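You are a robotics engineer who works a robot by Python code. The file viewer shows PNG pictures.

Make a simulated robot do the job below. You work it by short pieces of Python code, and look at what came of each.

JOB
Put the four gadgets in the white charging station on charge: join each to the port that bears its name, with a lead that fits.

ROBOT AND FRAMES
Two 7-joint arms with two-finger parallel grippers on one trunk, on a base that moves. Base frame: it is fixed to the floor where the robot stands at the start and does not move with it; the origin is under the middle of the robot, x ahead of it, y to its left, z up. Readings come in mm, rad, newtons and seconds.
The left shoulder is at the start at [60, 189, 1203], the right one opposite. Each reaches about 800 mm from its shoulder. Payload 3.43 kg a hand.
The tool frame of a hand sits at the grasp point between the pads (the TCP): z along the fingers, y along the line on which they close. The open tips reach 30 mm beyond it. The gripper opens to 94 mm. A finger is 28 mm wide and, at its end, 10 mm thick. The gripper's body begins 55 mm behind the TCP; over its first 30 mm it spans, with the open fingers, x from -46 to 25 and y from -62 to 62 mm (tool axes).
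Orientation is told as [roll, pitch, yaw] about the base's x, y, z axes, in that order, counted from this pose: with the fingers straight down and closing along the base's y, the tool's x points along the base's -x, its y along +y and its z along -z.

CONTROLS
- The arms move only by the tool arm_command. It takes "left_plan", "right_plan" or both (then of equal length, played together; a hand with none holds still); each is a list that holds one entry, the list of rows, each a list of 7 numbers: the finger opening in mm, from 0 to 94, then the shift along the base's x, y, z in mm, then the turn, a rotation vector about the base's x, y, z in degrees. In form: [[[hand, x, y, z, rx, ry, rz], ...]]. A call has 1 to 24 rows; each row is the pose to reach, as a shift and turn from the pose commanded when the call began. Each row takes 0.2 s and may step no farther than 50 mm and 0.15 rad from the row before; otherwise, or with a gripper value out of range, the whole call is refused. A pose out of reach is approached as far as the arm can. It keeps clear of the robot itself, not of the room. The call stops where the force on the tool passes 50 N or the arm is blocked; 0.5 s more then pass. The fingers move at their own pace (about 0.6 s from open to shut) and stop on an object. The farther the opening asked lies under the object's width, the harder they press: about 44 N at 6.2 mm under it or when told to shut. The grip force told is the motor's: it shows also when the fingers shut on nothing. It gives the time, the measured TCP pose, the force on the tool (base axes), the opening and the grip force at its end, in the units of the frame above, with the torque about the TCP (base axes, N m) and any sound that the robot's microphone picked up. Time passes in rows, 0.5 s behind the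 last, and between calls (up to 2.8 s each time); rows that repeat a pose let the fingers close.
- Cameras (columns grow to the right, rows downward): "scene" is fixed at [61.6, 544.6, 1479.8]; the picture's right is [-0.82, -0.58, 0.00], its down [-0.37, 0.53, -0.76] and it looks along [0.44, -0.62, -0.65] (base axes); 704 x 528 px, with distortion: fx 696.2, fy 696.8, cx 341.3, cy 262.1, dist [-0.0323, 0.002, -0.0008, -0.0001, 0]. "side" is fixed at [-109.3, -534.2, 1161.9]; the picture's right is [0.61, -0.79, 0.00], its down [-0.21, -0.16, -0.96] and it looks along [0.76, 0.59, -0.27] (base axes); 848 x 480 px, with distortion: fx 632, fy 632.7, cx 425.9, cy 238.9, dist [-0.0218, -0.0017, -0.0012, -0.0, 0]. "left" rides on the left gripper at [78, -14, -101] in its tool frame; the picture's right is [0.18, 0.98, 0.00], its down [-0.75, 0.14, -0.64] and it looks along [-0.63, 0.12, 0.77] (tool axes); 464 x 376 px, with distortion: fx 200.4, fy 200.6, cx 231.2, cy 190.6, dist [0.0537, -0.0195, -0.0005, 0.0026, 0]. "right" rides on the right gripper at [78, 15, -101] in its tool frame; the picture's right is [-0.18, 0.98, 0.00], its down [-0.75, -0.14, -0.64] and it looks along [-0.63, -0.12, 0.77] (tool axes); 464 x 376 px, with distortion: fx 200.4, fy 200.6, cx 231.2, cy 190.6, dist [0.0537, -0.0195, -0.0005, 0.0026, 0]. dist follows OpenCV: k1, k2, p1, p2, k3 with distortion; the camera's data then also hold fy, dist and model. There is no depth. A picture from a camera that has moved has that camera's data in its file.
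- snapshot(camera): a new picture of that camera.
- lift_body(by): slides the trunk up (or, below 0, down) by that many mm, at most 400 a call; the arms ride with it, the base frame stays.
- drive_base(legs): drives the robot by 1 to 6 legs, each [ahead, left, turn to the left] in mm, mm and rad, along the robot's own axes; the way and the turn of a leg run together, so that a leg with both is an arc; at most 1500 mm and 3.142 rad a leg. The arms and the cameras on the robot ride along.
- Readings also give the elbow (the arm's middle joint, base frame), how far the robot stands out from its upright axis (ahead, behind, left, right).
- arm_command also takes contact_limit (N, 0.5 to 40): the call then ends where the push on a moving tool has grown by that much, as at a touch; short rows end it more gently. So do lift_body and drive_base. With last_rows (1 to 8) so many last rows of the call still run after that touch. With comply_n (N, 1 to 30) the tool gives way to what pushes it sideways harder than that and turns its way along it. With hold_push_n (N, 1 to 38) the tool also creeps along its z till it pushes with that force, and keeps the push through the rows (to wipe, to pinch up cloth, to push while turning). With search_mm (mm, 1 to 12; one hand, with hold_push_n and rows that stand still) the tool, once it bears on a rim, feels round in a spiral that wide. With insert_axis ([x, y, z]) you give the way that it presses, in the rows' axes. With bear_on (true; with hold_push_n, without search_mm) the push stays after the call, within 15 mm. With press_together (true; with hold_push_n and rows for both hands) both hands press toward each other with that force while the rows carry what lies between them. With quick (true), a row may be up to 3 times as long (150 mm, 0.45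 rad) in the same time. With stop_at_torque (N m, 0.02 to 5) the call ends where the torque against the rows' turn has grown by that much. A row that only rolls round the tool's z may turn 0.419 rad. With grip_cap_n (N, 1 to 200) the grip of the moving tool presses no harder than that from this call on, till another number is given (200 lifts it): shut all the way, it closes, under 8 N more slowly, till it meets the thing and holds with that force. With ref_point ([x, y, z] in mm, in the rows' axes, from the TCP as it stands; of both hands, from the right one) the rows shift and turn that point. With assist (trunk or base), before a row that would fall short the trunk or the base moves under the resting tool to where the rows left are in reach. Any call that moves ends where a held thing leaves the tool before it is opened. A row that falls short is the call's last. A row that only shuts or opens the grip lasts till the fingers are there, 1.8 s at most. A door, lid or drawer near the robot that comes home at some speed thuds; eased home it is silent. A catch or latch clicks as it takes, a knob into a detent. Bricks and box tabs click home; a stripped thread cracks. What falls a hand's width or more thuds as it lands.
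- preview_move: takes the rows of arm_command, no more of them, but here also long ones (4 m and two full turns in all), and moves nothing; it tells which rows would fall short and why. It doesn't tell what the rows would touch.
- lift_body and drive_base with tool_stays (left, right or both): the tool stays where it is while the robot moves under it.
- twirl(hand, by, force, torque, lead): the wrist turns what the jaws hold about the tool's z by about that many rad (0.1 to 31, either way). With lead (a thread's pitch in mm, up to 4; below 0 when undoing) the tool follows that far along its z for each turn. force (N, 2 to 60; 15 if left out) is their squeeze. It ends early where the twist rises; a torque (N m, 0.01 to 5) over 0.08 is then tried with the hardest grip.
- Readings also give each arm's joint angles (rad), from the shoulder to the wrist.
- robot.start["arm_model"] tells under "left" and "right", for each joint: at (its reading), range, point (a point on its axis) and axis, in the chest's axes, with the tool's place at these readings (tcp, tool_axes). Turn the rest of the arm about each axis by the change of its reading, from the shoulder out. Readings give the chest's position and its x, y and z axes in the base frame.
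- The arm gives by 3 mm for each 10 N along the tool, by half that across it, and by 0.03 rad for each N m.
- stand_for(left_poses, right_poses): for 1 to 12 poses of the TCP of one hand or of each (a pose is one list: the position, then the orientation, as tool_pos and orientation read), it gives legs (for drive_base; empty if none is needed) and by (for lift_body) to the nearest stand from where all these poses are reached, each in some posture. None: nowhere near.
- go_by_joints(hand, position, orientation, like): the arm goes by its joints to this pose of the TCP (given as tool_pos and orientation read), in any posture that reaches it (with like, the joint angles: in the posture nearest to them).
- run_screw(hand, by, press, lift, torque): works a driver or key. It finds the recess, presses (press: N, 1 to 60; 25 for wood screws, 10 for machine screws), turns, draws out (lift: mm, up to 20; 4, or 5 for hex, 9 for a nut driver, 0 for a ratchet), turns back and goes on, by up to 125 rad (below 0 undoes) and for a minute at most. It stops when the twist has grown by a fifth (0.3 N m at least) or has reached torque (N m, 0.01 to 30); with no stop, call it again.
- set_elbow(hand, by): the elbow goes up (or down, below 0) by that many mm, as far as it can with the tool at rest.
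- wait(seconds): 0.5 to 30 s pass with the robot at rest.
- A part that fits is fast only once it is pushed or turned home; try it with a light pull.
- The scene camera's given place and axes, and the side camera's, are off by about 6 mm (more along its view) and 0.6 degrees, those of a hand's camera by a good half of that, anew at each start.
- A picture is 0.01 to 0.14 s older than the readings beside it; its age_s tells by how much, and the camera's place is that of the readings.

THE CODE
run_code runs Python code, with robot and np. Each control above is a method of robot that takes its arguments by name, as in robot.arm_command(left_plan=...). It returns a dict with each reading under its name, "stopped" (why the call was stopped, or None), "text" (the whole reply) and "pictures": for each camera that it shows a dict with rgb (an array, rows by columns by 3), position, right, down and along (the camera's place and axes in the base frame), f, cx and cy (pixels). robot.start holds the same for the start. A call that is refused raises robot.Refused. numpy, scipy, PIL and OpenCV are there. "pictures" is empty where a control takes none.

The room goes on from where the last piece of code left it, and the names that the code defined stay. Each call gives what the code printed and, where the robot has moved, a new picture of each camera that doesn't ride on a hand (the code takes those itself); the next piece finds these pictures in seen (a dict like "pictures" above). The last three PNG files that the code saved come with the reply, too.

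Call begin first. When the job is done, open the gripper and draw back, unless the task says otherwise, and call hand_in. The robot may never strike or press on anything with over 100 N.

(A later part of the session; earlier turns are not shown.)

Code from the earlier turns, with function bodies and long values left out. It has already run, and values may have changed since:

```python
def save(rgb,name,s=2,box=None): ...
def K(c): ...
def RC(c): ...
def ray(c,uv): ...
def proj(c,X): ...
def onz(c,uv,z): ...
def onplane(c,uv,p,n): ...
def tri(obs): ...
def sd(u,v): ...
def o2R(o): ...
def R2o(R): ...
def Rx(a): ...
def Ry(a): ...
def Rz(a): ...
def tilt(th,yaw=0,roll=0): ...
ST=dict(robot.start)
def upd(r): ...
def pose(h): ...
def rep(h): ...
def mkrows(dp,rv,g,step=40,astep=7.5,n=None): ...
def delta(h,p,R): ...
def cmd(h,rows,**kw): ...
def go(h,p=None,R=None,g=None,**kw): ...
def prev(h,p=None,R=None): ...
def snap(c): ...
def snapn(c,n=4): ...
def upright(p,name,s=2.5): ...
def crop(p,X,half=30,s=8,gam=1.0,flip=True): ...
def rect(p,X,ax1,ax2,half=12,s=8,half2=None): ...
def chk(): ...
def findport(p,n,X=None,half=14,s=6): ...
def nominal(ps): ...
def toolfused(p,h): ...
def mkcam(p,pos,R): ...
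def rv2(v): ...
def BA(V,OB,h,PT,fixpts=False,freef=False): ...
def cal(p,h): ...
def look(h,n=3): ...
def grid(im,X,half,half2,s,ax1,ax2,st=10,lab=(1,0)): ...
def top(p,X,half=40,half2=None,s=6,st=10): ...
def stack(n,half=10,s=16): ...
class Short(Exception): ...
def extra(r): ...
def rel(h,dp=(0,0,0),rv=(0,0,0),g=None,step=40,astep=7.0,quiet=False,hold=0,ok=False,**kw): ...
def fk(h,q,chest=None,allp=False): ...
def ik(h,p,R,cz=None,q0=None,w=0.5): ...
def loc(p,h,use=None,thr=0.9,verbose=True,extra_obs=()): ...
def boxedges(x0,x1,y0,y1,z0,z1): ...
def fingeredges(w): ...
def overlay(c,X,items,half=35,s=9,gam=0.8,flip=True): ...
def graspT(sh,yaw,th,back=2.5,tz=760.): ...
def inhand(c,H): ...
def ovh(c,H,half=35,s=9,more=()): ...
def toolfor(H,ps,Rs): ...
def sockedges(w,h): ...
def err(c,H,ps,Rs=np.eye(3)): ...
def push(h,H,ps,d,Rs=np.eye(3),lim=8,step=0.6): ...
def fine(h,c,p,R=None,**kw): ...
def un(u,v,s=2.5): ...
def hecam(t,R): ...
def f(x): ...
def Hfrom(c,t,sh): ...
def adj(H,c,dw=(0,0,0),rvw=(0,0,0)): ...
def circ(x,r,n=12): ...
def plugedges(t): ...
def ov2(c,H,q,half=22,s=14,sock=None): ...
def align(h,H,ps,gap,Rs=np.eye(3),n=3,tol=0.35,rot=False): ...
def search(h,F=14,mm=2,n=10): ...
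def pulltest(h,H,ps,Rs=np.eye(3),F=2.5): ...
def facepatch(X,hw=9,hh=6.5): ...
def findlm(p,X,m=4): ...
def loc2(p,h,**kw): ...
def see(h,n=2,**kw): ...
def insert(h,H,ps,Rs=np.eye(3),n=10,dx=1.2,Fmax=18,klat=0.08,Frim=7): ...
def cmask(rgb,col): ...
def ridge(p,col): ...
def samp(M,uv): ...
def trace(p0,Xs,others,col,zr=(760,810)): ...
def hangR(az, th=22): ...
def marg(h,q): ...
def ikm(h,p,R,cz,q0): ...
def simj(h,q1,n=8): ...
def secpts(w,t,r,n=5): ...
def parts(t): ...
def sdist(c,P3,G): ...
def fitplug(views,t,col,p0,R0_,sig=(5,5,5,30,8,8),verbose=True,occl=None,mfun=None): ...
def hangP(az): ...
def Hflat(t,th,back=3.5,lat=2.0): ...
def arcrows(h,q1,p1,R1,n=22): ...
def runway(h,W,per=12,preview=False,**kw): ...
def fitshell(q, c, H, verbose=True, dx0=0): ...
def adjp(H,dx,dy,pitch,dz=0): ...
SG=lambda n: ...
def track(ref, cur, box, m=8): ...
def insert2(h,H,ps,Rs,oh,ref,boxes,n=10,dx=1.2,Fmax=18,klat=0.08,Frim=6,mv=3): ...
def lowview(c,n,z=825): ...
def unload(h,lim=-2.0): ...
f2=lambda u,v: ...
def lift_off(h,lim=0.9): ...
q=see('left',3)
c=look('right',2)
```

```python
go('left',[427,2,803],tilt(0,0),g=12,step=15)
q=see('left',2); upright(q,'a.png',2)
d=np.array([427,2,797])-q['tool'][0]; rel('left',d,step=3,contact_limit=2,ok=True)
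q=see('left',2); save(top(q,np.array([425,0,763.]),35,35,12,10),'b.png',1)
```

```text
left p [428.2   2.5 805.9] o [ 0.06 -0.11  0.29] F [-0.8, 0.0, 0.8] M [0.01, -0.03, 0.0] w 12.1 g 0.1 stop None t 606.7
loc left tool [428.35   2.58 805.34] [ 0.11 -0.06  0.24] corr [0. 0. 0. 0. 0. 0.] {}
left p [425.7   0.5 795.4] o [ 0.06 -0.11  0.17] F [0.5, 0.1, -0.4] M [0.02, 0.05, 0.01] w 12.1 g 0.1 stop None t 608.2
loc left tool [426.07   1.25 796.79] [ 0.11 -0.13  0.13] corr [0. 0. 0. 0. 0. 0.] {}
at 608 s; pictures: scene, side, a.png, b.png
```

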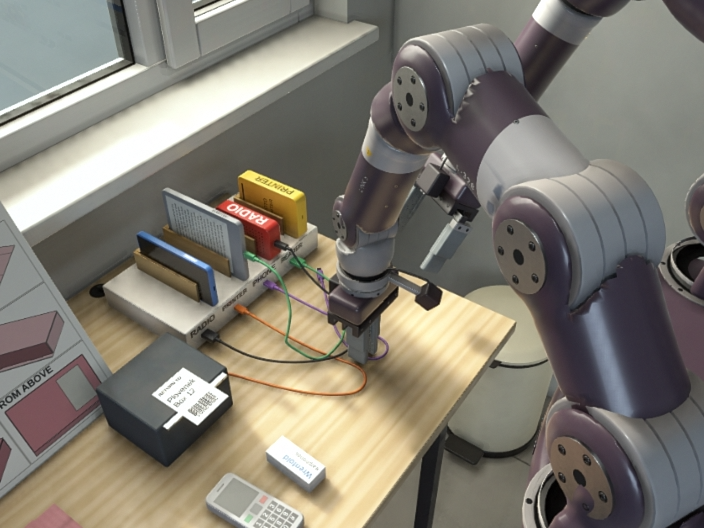

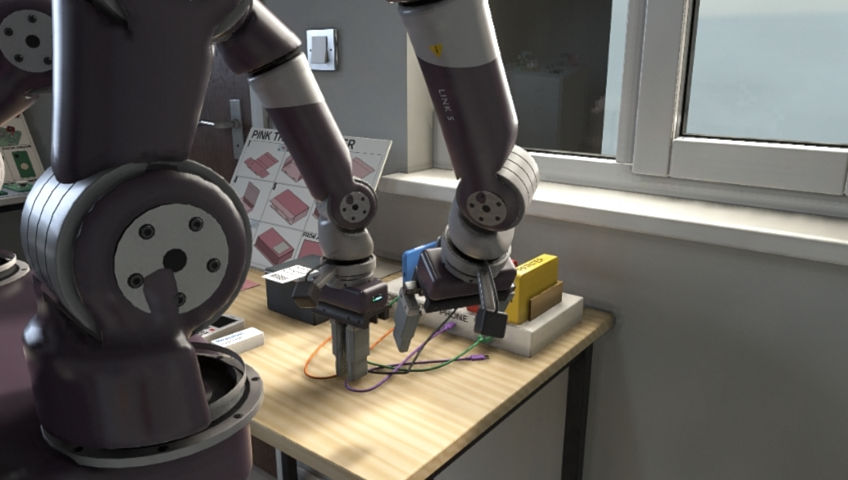

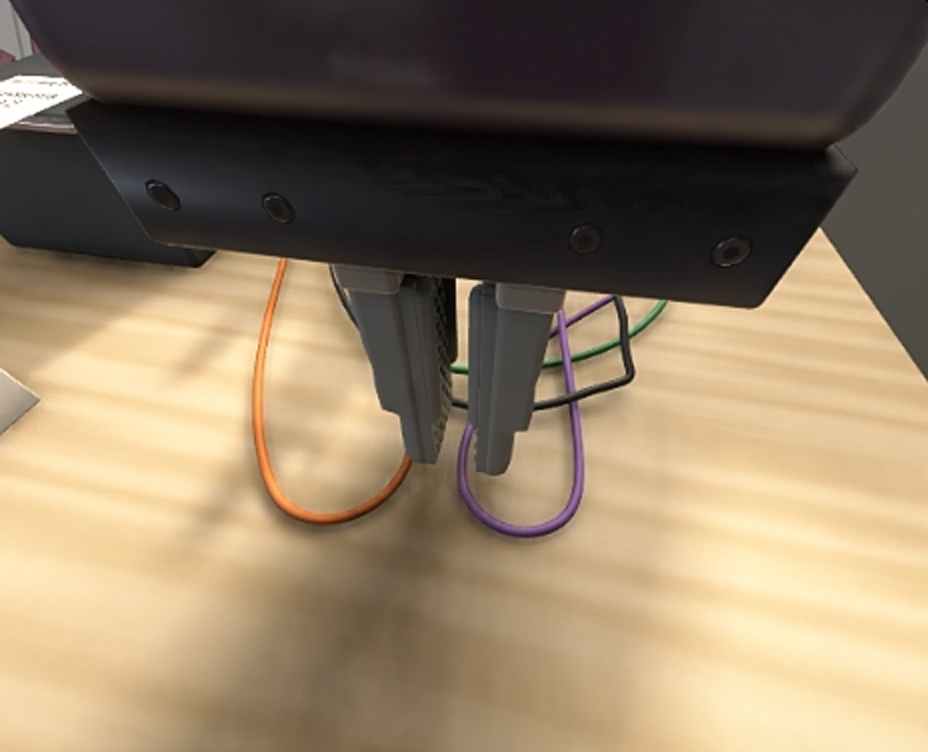

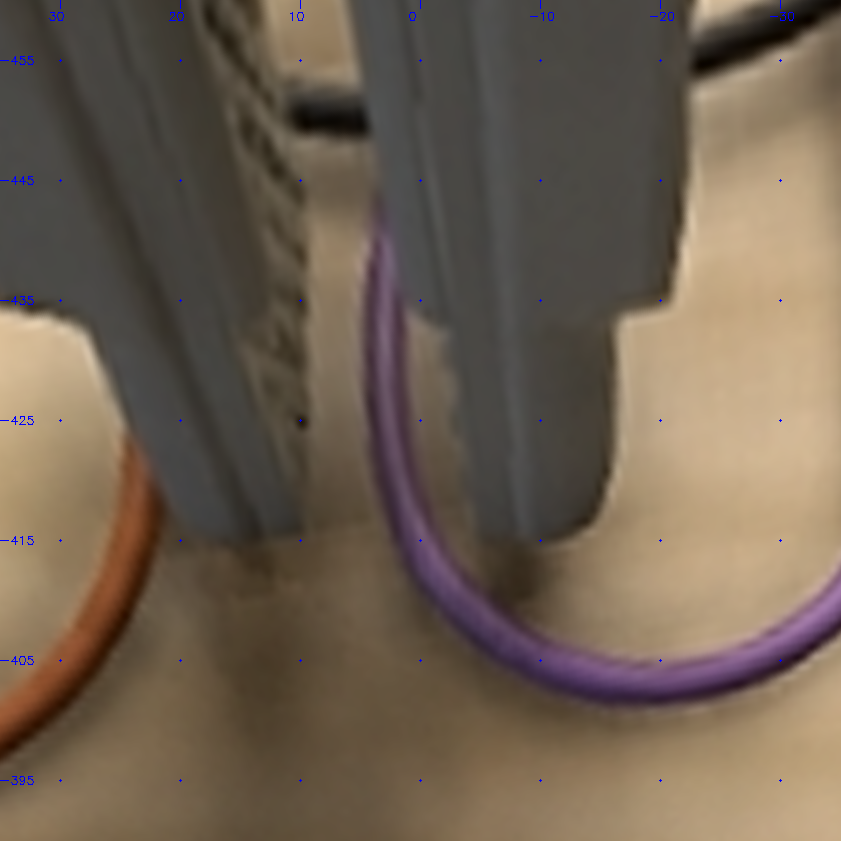

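```python
rel('left',[1,0,-9],step=1,contact_limit=2,ok=True)
lift_off('left')
rel('left',g=0,hold=4)
rel('left',[0,0,4],step=2)
r=rel('left',[-50,2,0],step=8,contact_limit=2.5,ok=True)
q=see('left',2); c=look('right',2)
upright(q,'a.png',2); upright(c,'b.png',2.5)
```

```text
left p [427.1   1.4 790.5] o [ 0.06 -0.11  0.17] F [0.1, -0.3, 0.1] M [0.03, 0.0, -0.02] w 12.1 g 0.0 stop stopped in row 8 (left hand): the force on the tool changed by as much as was asked; the commanded pose now lies on the row's line, as far along as the tool got t 610.4
  >> ["stopped in row 8 (left hand): the force on the tool changed by as much as was asked; the commanded pose now lies on the row's line, as far along as the tool got"]
left p [427.1   1.4 790.5] o [ 0.06 -0.11  0.17] F [-0.6, -0.7, -0.1] M [-0.04, 0.03, 0.0] w 12.1 g 0.0 stop None t 611.2
left p [427.4   1.7 790.7] o [0.06 0.   0.17] F [0.4, 0.3, -0.8] M [-0.02, -0.01, 0.02] w 2.5 g 43.9 stop None t 612.6
left p [426.    1.  793.3] o [0.06 0.   0.17] F [-0.8, 0.0, -1.1] M [0.02, -0.02, 0.0] w 2.5 g 43.8 stop None t 613.3
left p [397.5   3.  794.1] o [ 0.06 -0.11  0.17] F [1.6, -0.6, 0.6] M [0.02, -0.07, -0.03] w 2.3 g 43.4 stop stopped in row 6 (left hand): the force on the tool changed by as much as was asked; the commanded pose now lies on the row's line, as far along as the tool got t 615.5
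  >> ["stopped in row 6 (left hand): the force on the tool changed by as much as was asked; the commanded pose now lies on the row's line, as far along as the tool got"]
loc left tool [397.23   3.15 794.55] [ 0.1  -0.07  0.14] corr [0. 0. 0. 0. 0. 0.] {}
at 616 s; pictures: scene, side, a.png, b.png
```

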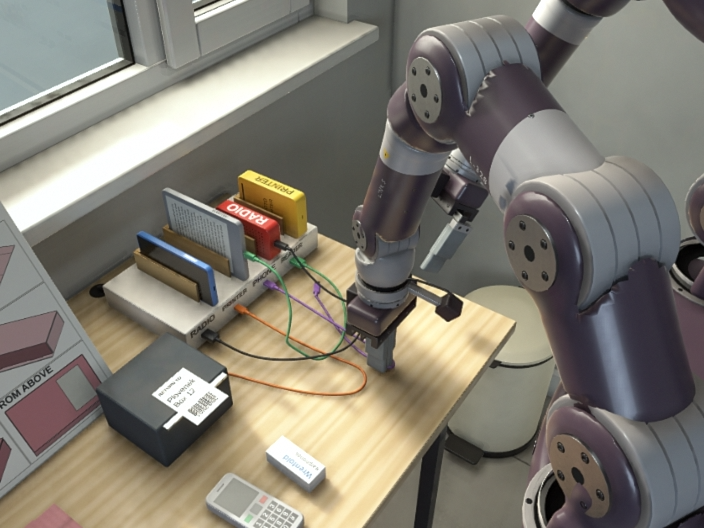

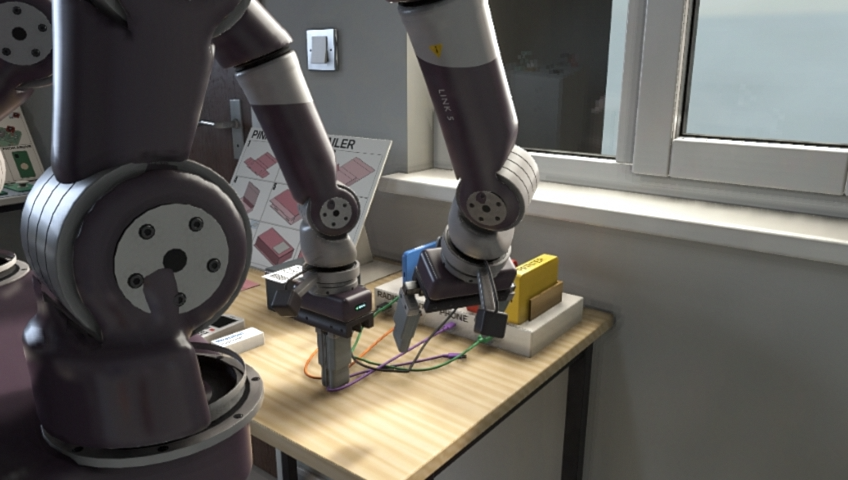

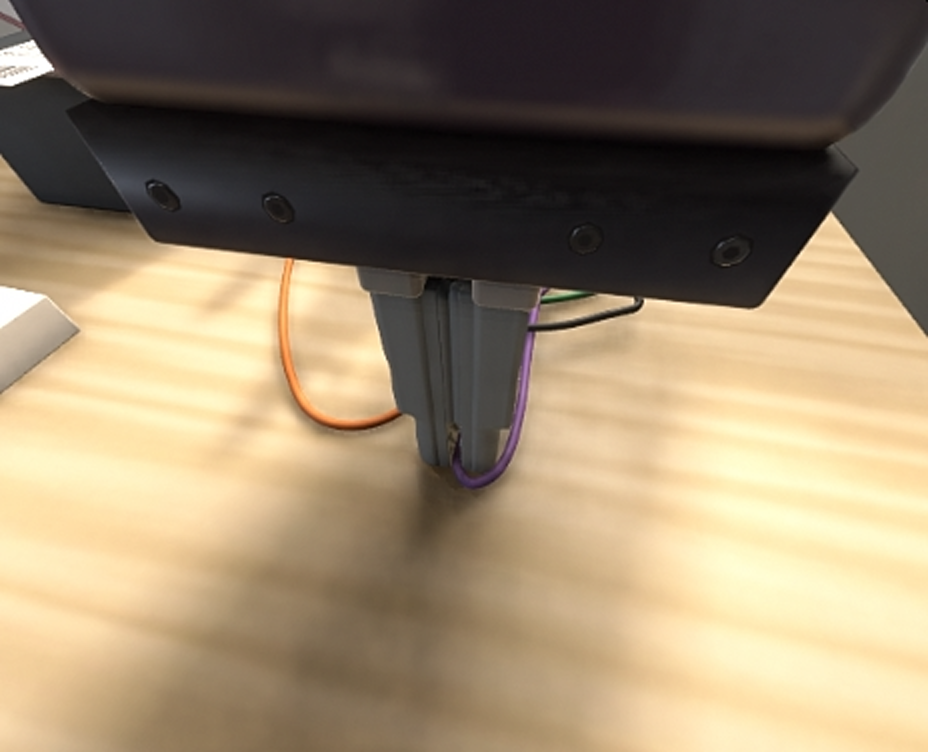

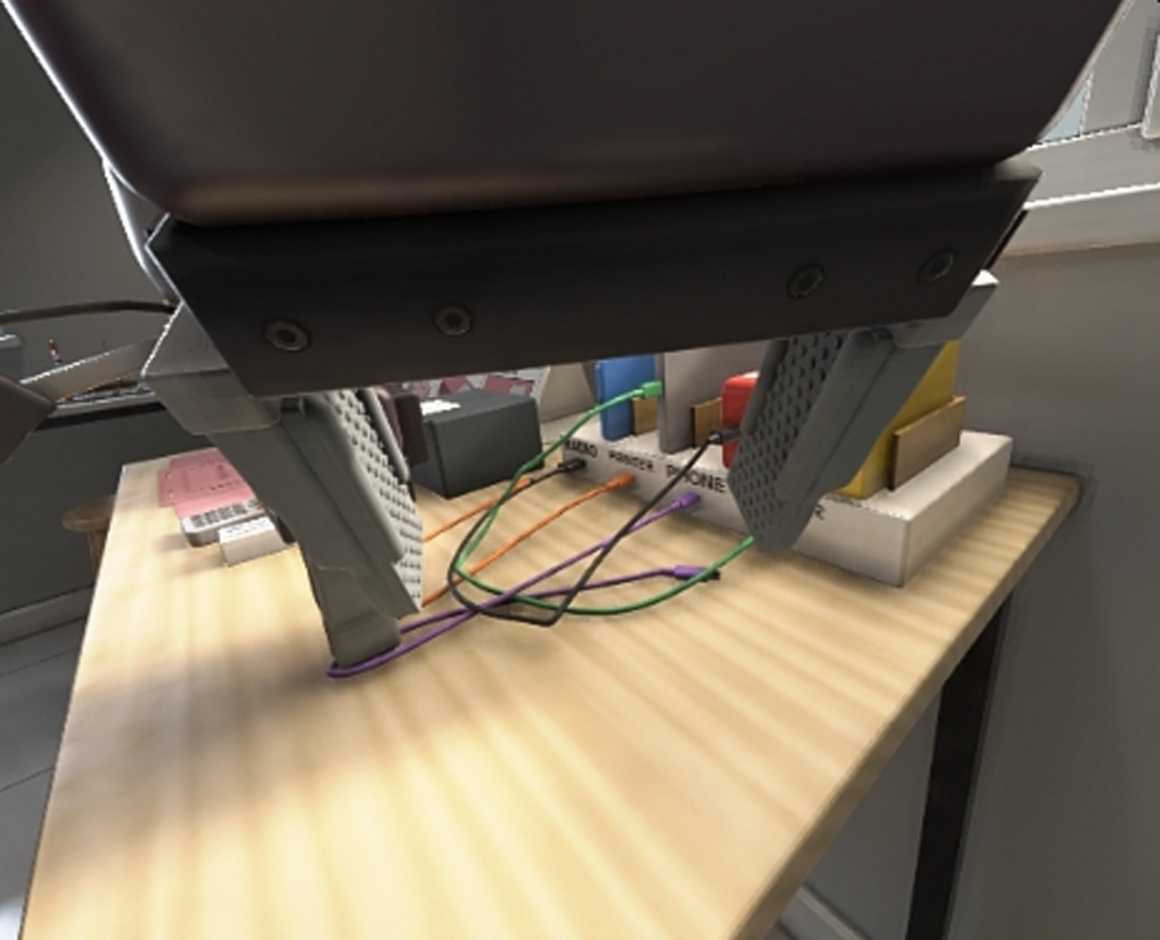

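```python
rel('left',[4,0,0],step=2)
rel('left',[0,0,-7],step=1,contact_limit=2,ok=True)
lift_off('left')
rel('left',g=11,hold=3)
q=see('left',2); upright(q,'a.png',2)
r=rel('left',[26,-1,0.3],step=4,contact_limit=2.5,ok=True)
q=see('left',2); c=look('right',2)
upright(q,'b.png',2); upright(c,'c.png',2.5)
```

```text
left p [400.3   1.4 794.7] o [0.06 0.   0.17] F [0.7, 0.1, -0.5] M [-0.01, -0.01, 0.02] w 2.3 g 43.8 stop None t 616.2
left p [400.3   3.4 790. ] o [ 0.06 -0.11  0.17] F [0.3, -0.4, 0.4] M [0.0, -0.03, 0.03] w 2.3 g 43.7 stop stopped in row 6 (left hand): the force on the tool changed by as much as was asked; the commanded pose now lies on the row's line, as far along as the tool got t 617.9
  >> ["stopped in row 6 (left hand): the force on the tool changed by as much as was asked; the commanded pose now lies on the row's line, as far along as the tool got"]
left p [400.2   3.3 790.1] o [ 0.06 -0.11  0.17] F [1.1, 0.7, 0.2] M [-0.04, -0.06, 0.01] w 2.3 g 43.9 stop None t 618.8
left p [400.5   3.5 790.3] o [0.17 0.   0.17] F [0.2, -0.7, -0.5] M [0.0, 0.02, 0.02] w 10.5 g 0.0 stop None t 620.0
loc left tool [400.97   3.79 790.31] [ 0.19 -0.01  0.15] corr [0. 0. 0. 0. 0. 0.] {}
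left p [428.    3.  791.9] o [0.17 0.   0.17] F [-0.1, -0.2, -0.2] M [-0.02, 0.06, 0.01] w 10.5 g 0.3 stop None t 621.9
loc left tool [428.25   3.08 791.6 ] [0.18 0.01 0.16] corr [0. 0. 0. 0. 0. 0.] {}
at 622 s; pictures: scene, side, a.png, b.png, c.png
```

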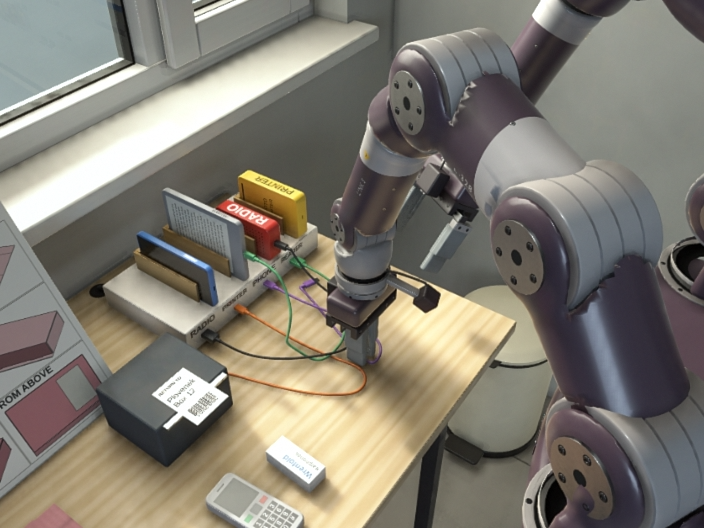

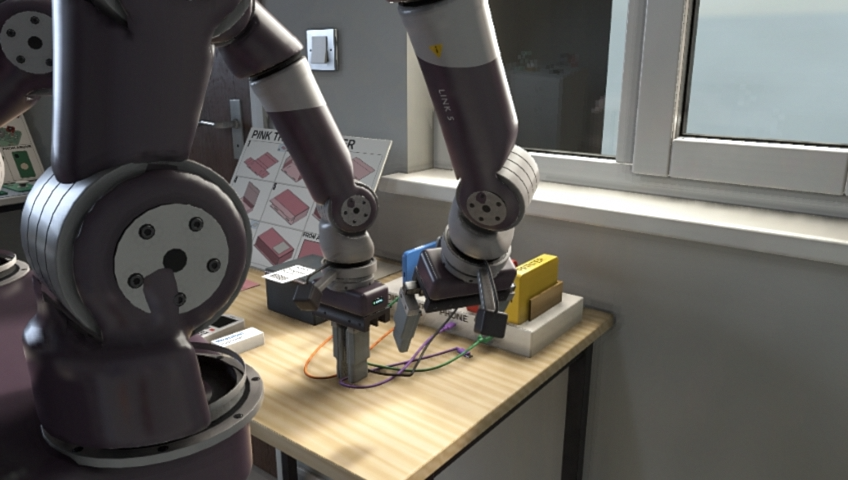

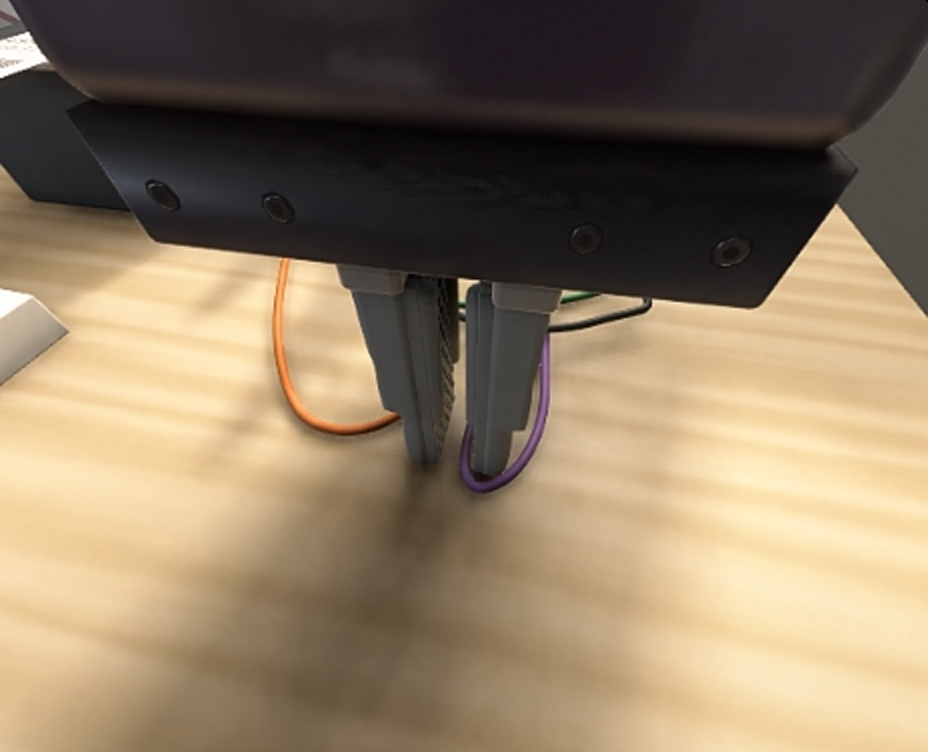

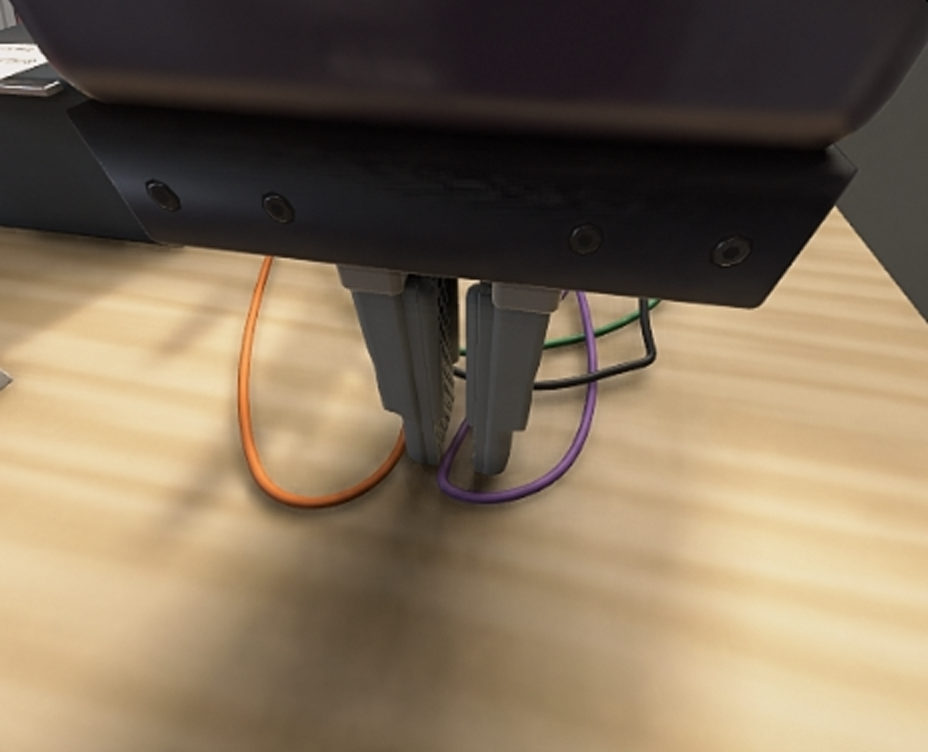

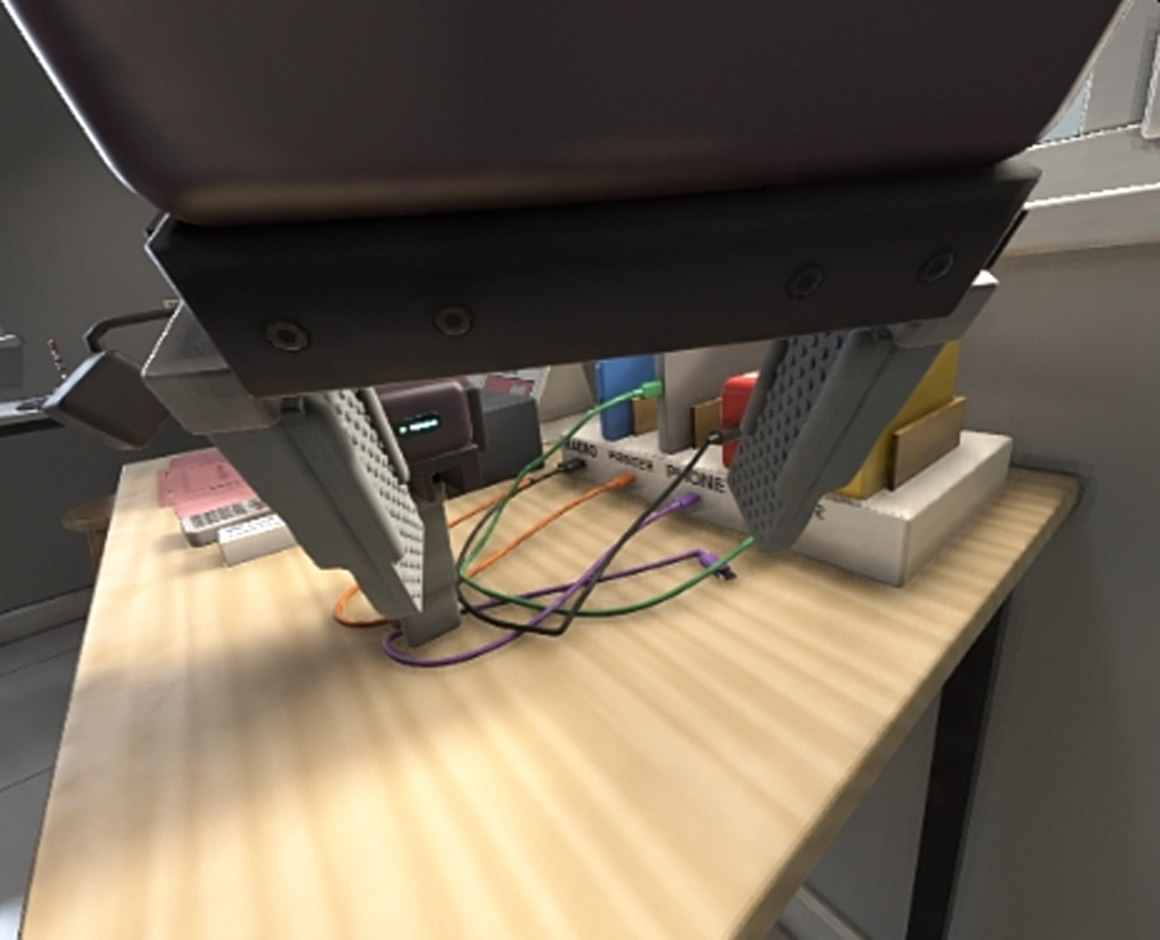

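```python
rel('left',[0,0,-5],step=1,contact_limit=2,ok=True)
lift_off('left')
rel('left',g=0,hold=4)
rel('left',[-12,3,15],step=5,contact_limit=2.5)
r=rel('left',[2,15,40],step=8,contact_limit=2.5,ok=True)
c=look('right',2); upright(c,'a.png',2.5)
r=rel('left',[22,12,45],step=8,contact_limit=2.5,ok=True)
c=look('right',2); upright(c,'b.png',2.5)
```

```text
left p [427.8   2.7 790.9] o [0.17 0.   0.17] F [0.0, 0.0, -0.1] M [0.01, 0.01, 0.02] w 10.5 g 0.6 stop stopped in row 4 (left hand): the force on the tool changed by as much as was asked; the commanded pose now lies on the row's line, as far along as the tool got t 623.2
  >> ["stopped in row 4 (left hand): the force on the tool changed by as much as was asked; the commanded pose now lies on the row's line, as far along as the tool got"]
left p [427.8   2.7 790.9] o [0.17 0.   0.17] F [0.3, 0.3, -0.4] M [-0.05, -0.03, 0.01] w 10.5 g 0.0 stop None t 624.1
left p [427.    1.7 791.4] o [0.11 0.11 0.17] F [0.1, -0.4, -0.2] M [-0.04, -0.04, 0.0] w 3.3 g 8.7 stop None t 630.1
left p [417.6   6.1 804.4] o [0.11 0.   0.17] F [0.7, 0.4, -0.1] M [0.01, 0.01, 0.02] w 3.3 g 8.7 stop None t 631.3
left p [416.1  20.8 844.5] o [0.11 0.   0.17] F [0.5, -0.4, 0.0] M [0.0, 0.01, 0.01] w 3.3 g 9.2 stop None t 633.4
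left p [440.4  31.8 890.9] o [0.11 0.   0.17] F [0.3, 0.8, 0.7] M [0.0, 0.05, 0.01] w 3.3 g 9.3 stop None t 635.8
at 636 s; pictures: scene, side, a.png, b.png
```

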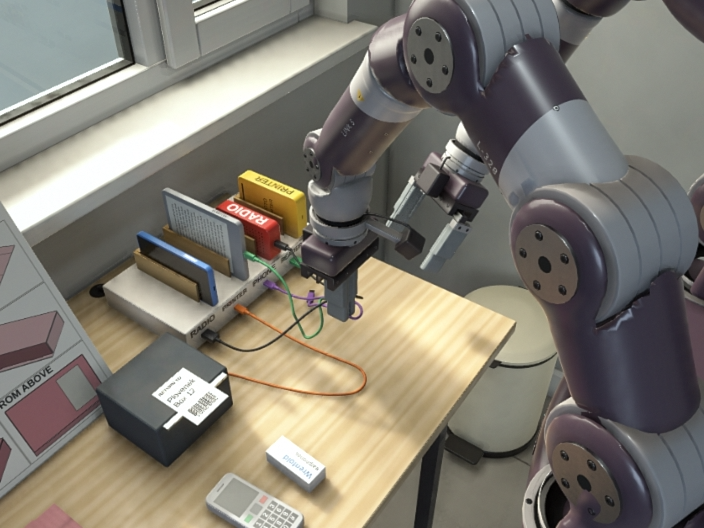

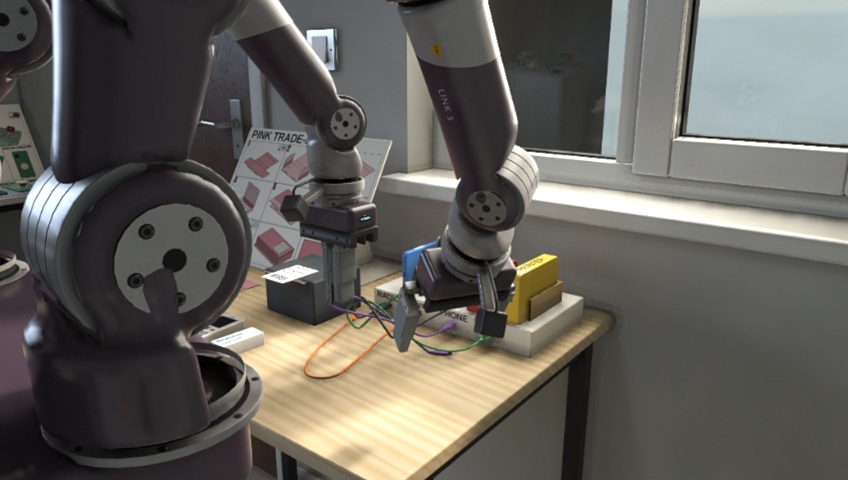

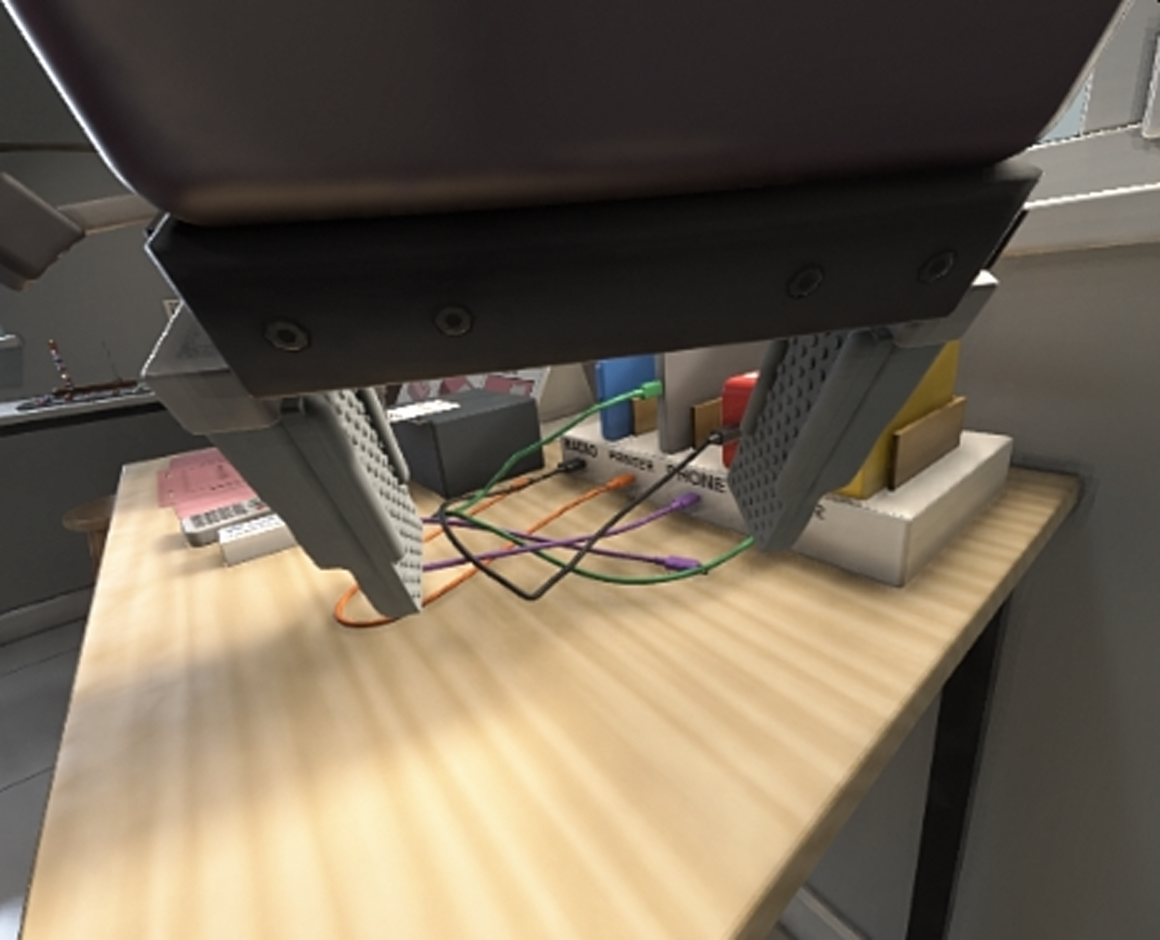

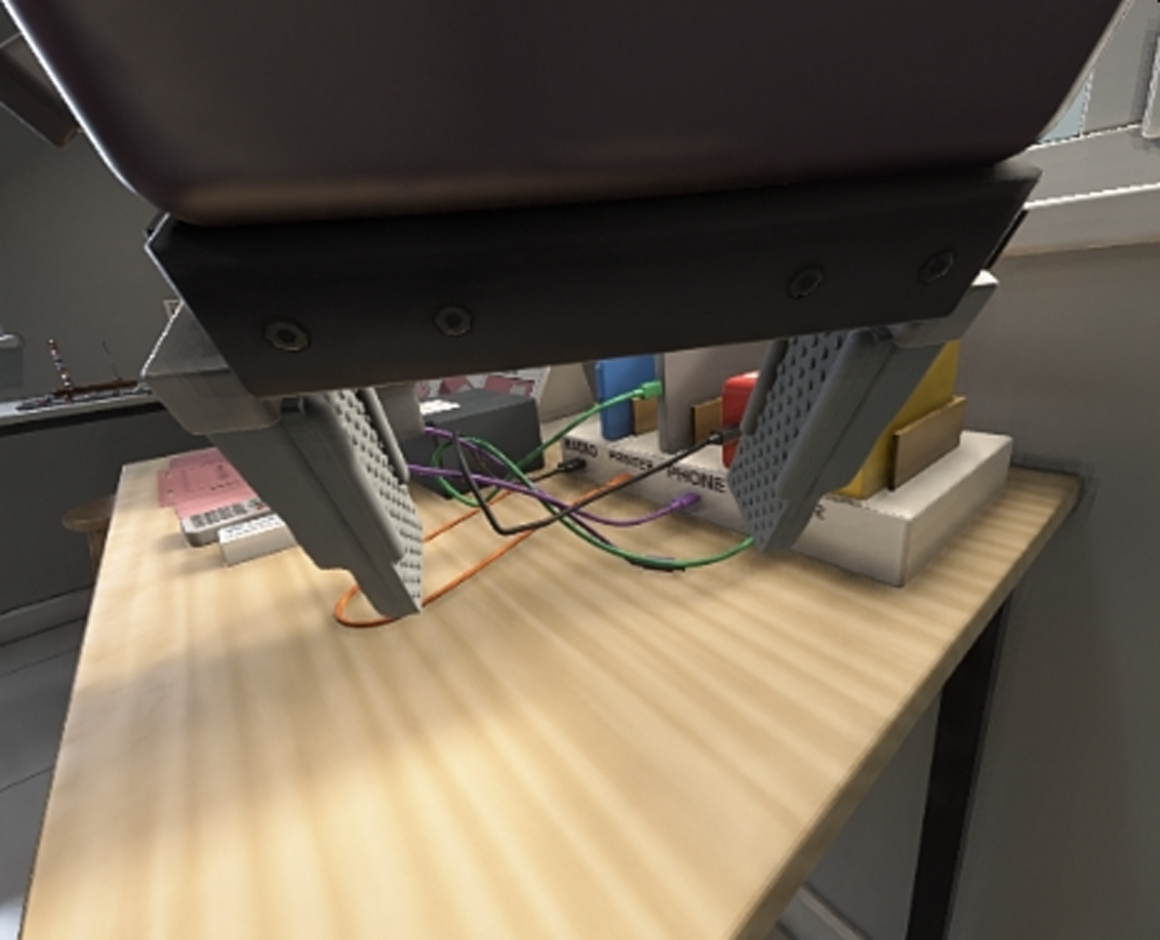

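```python
s=snapn('scene',4); save(s['rgb'],'a.png',6,(190,230,390,400))
d=snapn('side',4); save(d['rgb'],'b.png',6,(300,260,510,390))
go('right',[470,-140,890],tilt(35,80),g=94)
c=look('right',3); upright(c,'c.png',2.5)
```

```text
right p [ 468.8 -138.5  891. ] o [ -0.34 -35.24  80.33] F [0.4, -0.9, 0.8] M [0.01, -0.02, -0.01] w 94.0 g 0.1 stop None t 637.5
at 638 s; pictures: scene, side, a.png, b.png, c.png
```

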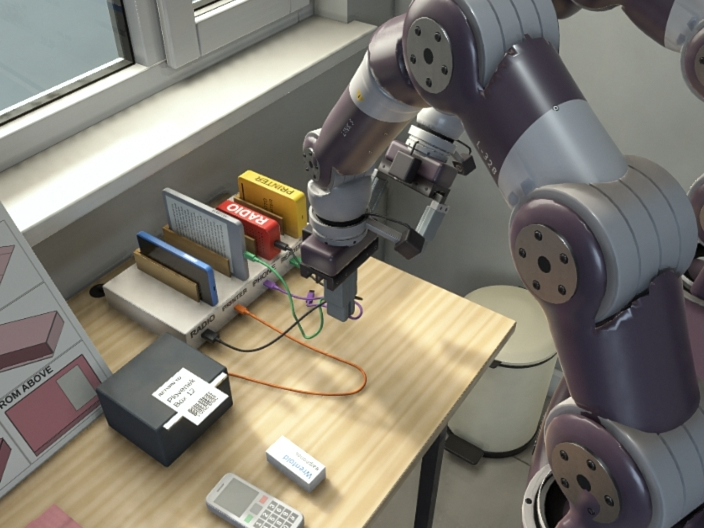

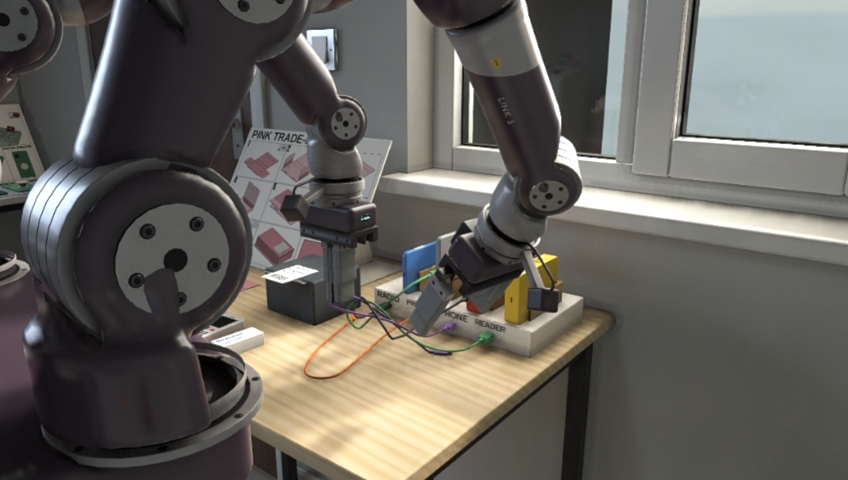

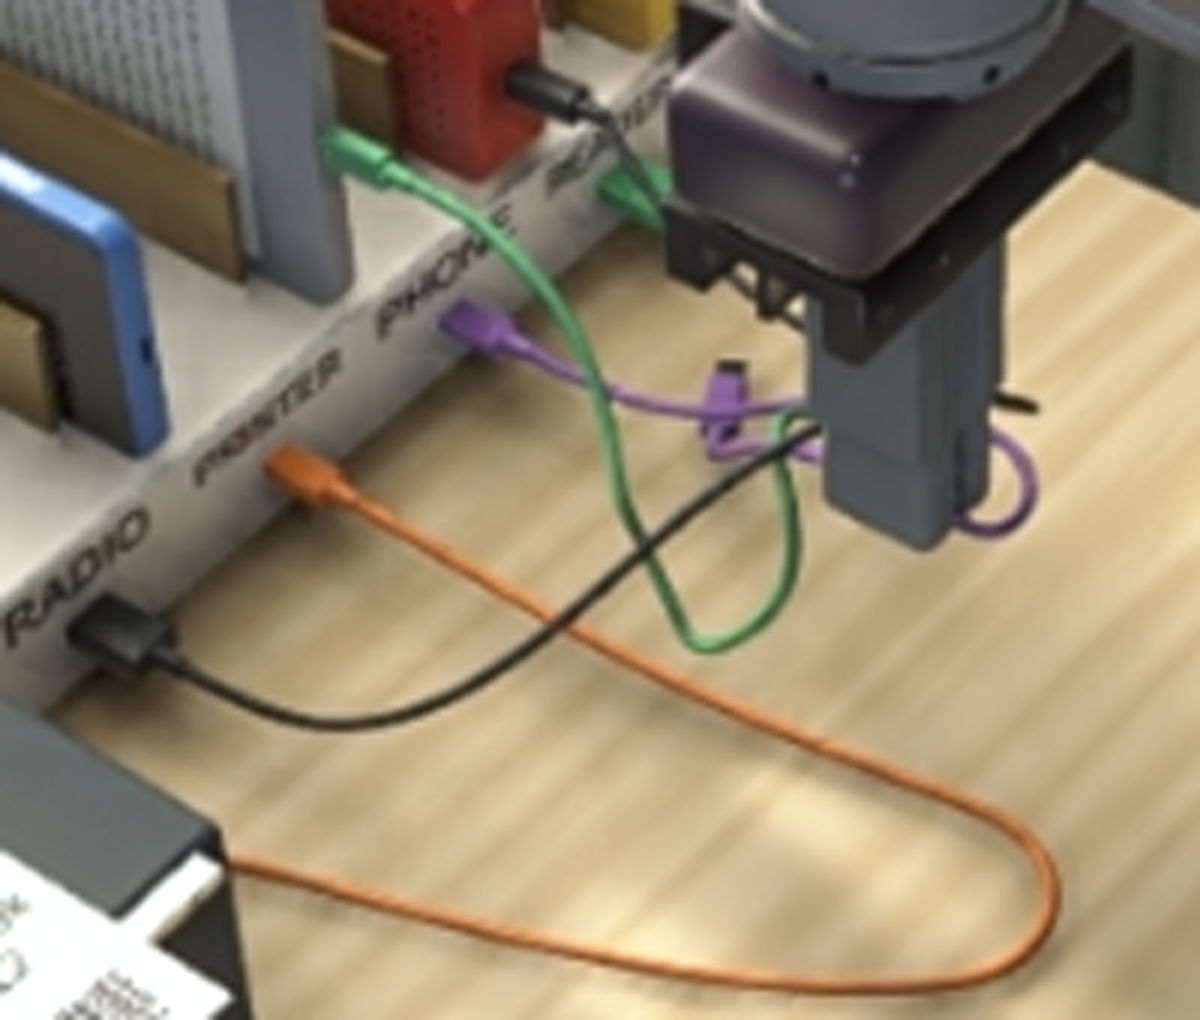

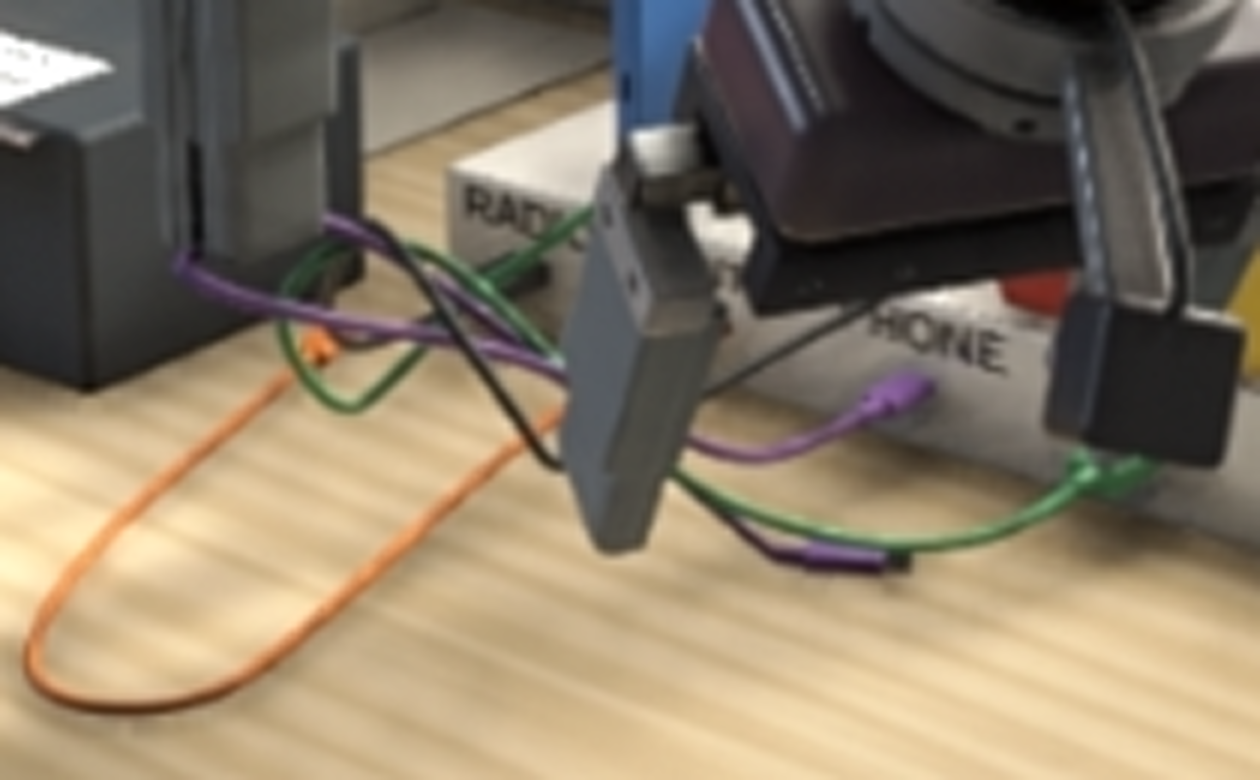

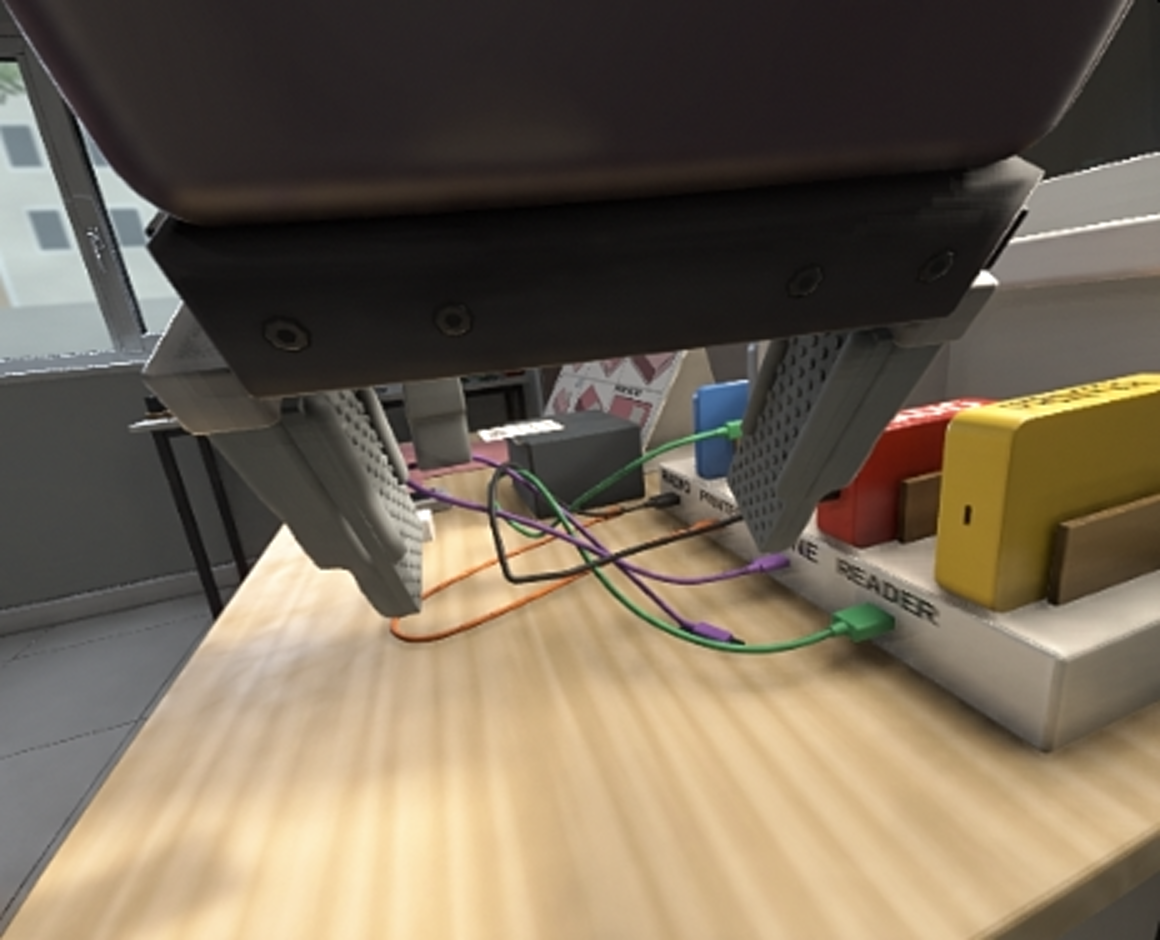

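```python
print(ST['left_joint angles'],[j['range'] for j in (robot.start['arm_model']['left']['joints'] if 'joints' in robot.start['arm_model']['left'] else [])], ST['chest position'])
q0=ST['left_joint angles']
for p,th,yw in (([440,25,900],0,45),([440,20,920],0,90),([440,0,950],-10,120),([445,-40,965],-15,130),([445,-40,965],-20,150)):
    q0,e,m=ikm('left',p,tilt(th,yw),None,q0); print(p,th,yw,q0,round(e,2),round(m,2))
for az in (30,45,60):
    H_=Hflat('C',32,5.5,2); gp,gR=toolfor(H_,[415,-10,785],hangP(az)); print(az,ikm('right',gp,gR,None,[0.17,0.12,1.17,1.73,2.2,0.93,0.12]), ikm('right',gp,gR,960,[0.17,0.12,1.17,1.73,2.2,0.93,0.12]))
```

```text
[-0.393, 0.52, 0.276, 1.688, -0.005, 0.66, 0.398] [] [2.7, -1.6, 1064.6]
[440, 25, 900] 0 45 [-0.4   0.51  0.27  1.68  0.    0.69  1.19] 0.0 0.27
[440, 20, 920] 0 90 [-0.42  0.48  0.25  1.67  0.    0.74  1.99] 0.0 0.22
[440, 0, 950] -10 120 [-0.41  0.38  0.24  1.75  0.18  0.64  2.37] 0.0 0.32
[445, -40, 965] -15 130 [-0.49  0.37  0.23  1.73  0.18  0.57  2.62] 0.0 0.38
[445, -40, 965] -20 150 [-0.5   0.56 -0.21  2.08  0.12  0.36  3.  ] 12.13 0.0
30 (array([-0.33, -0.11,  1.66,  1.47,  2.86,  0.89,  0.07]), np.float64(18.26722164057257), np.float64(4.440892098500626e-16)) (array([-0.35, -0.31,  1.25,  1.91,  2.86,  0.73,  0.12]), np.float64(13.960962873621959), np.float64(2.220446049250313e-15))
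45 (array([-0.21,  0.08,  1.45,  1.55,  2.54,  0.96,  0.04]), np.float64(0.0016990647957052841), np.float64(1.1102230246251565e-16)) (array([-0.21, -0.14,  1.1 ,  1.95,  2.46,  0.82,  0.18]), np.float64(0.0005173760537230645), np.float64(0.14073434507645566))
60 (array([-0.06,  0.24,  1.28,  1.52,  2.1 ,  0.96,  0.1 ]), np.float64(0.0011348690978032923), np.float64(1.3988810110276972e-14)) (array([-0.06, -0.07,  1.09,  1.81,  1.95,  0.86,  0.35]), np.float64(0.0003022315972565576), np.float64(0.09620903220162891))
at 638 s; pictures: none, as the robot has not moved
```

```python
go('right',[470,-165,890],tilt(35,85),g=94)
go('left',[435,30,900],tilt(0,45),step=10,contact_limit=2.5)
c=look('right',2); upright(c,'a.png',2.5)
go('left',[435,30,915],tilt(-8,90),step=10,contact_limit=2.5)
c=look('right',2); upright(c,'b.png',2.5)
s=snapn('scene',4); save(s['rgb'],'c.png',5,(190,230,410,400))
```

```text
right p [ 471.3 -164.9  891.2] o [  0.4  -34.72  84.74] F [0.7, 0.1, -0.2] M [0.01, -0.03, -0.01] w 94.0 g 0.2 stop None t 638.3
left p [433.7  30.7 899.2] o [-0.11 -0.06 44.52] F [0.1, 1.0, 0.6] M [0.01, 0.01, -0.03] w 3.3 g 9.5 stop None t 640.2
left p [435.1  29.5 914.7] o [ 0.06  8.02 90.13] F [-0.5, 0.2, -0.1] M [-0.01, 0.0, 0.03] w 3.3 g 8.9 stop None t 642.6
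at 643 s; pictures: scene, side, a.png, b.png, c.png
```

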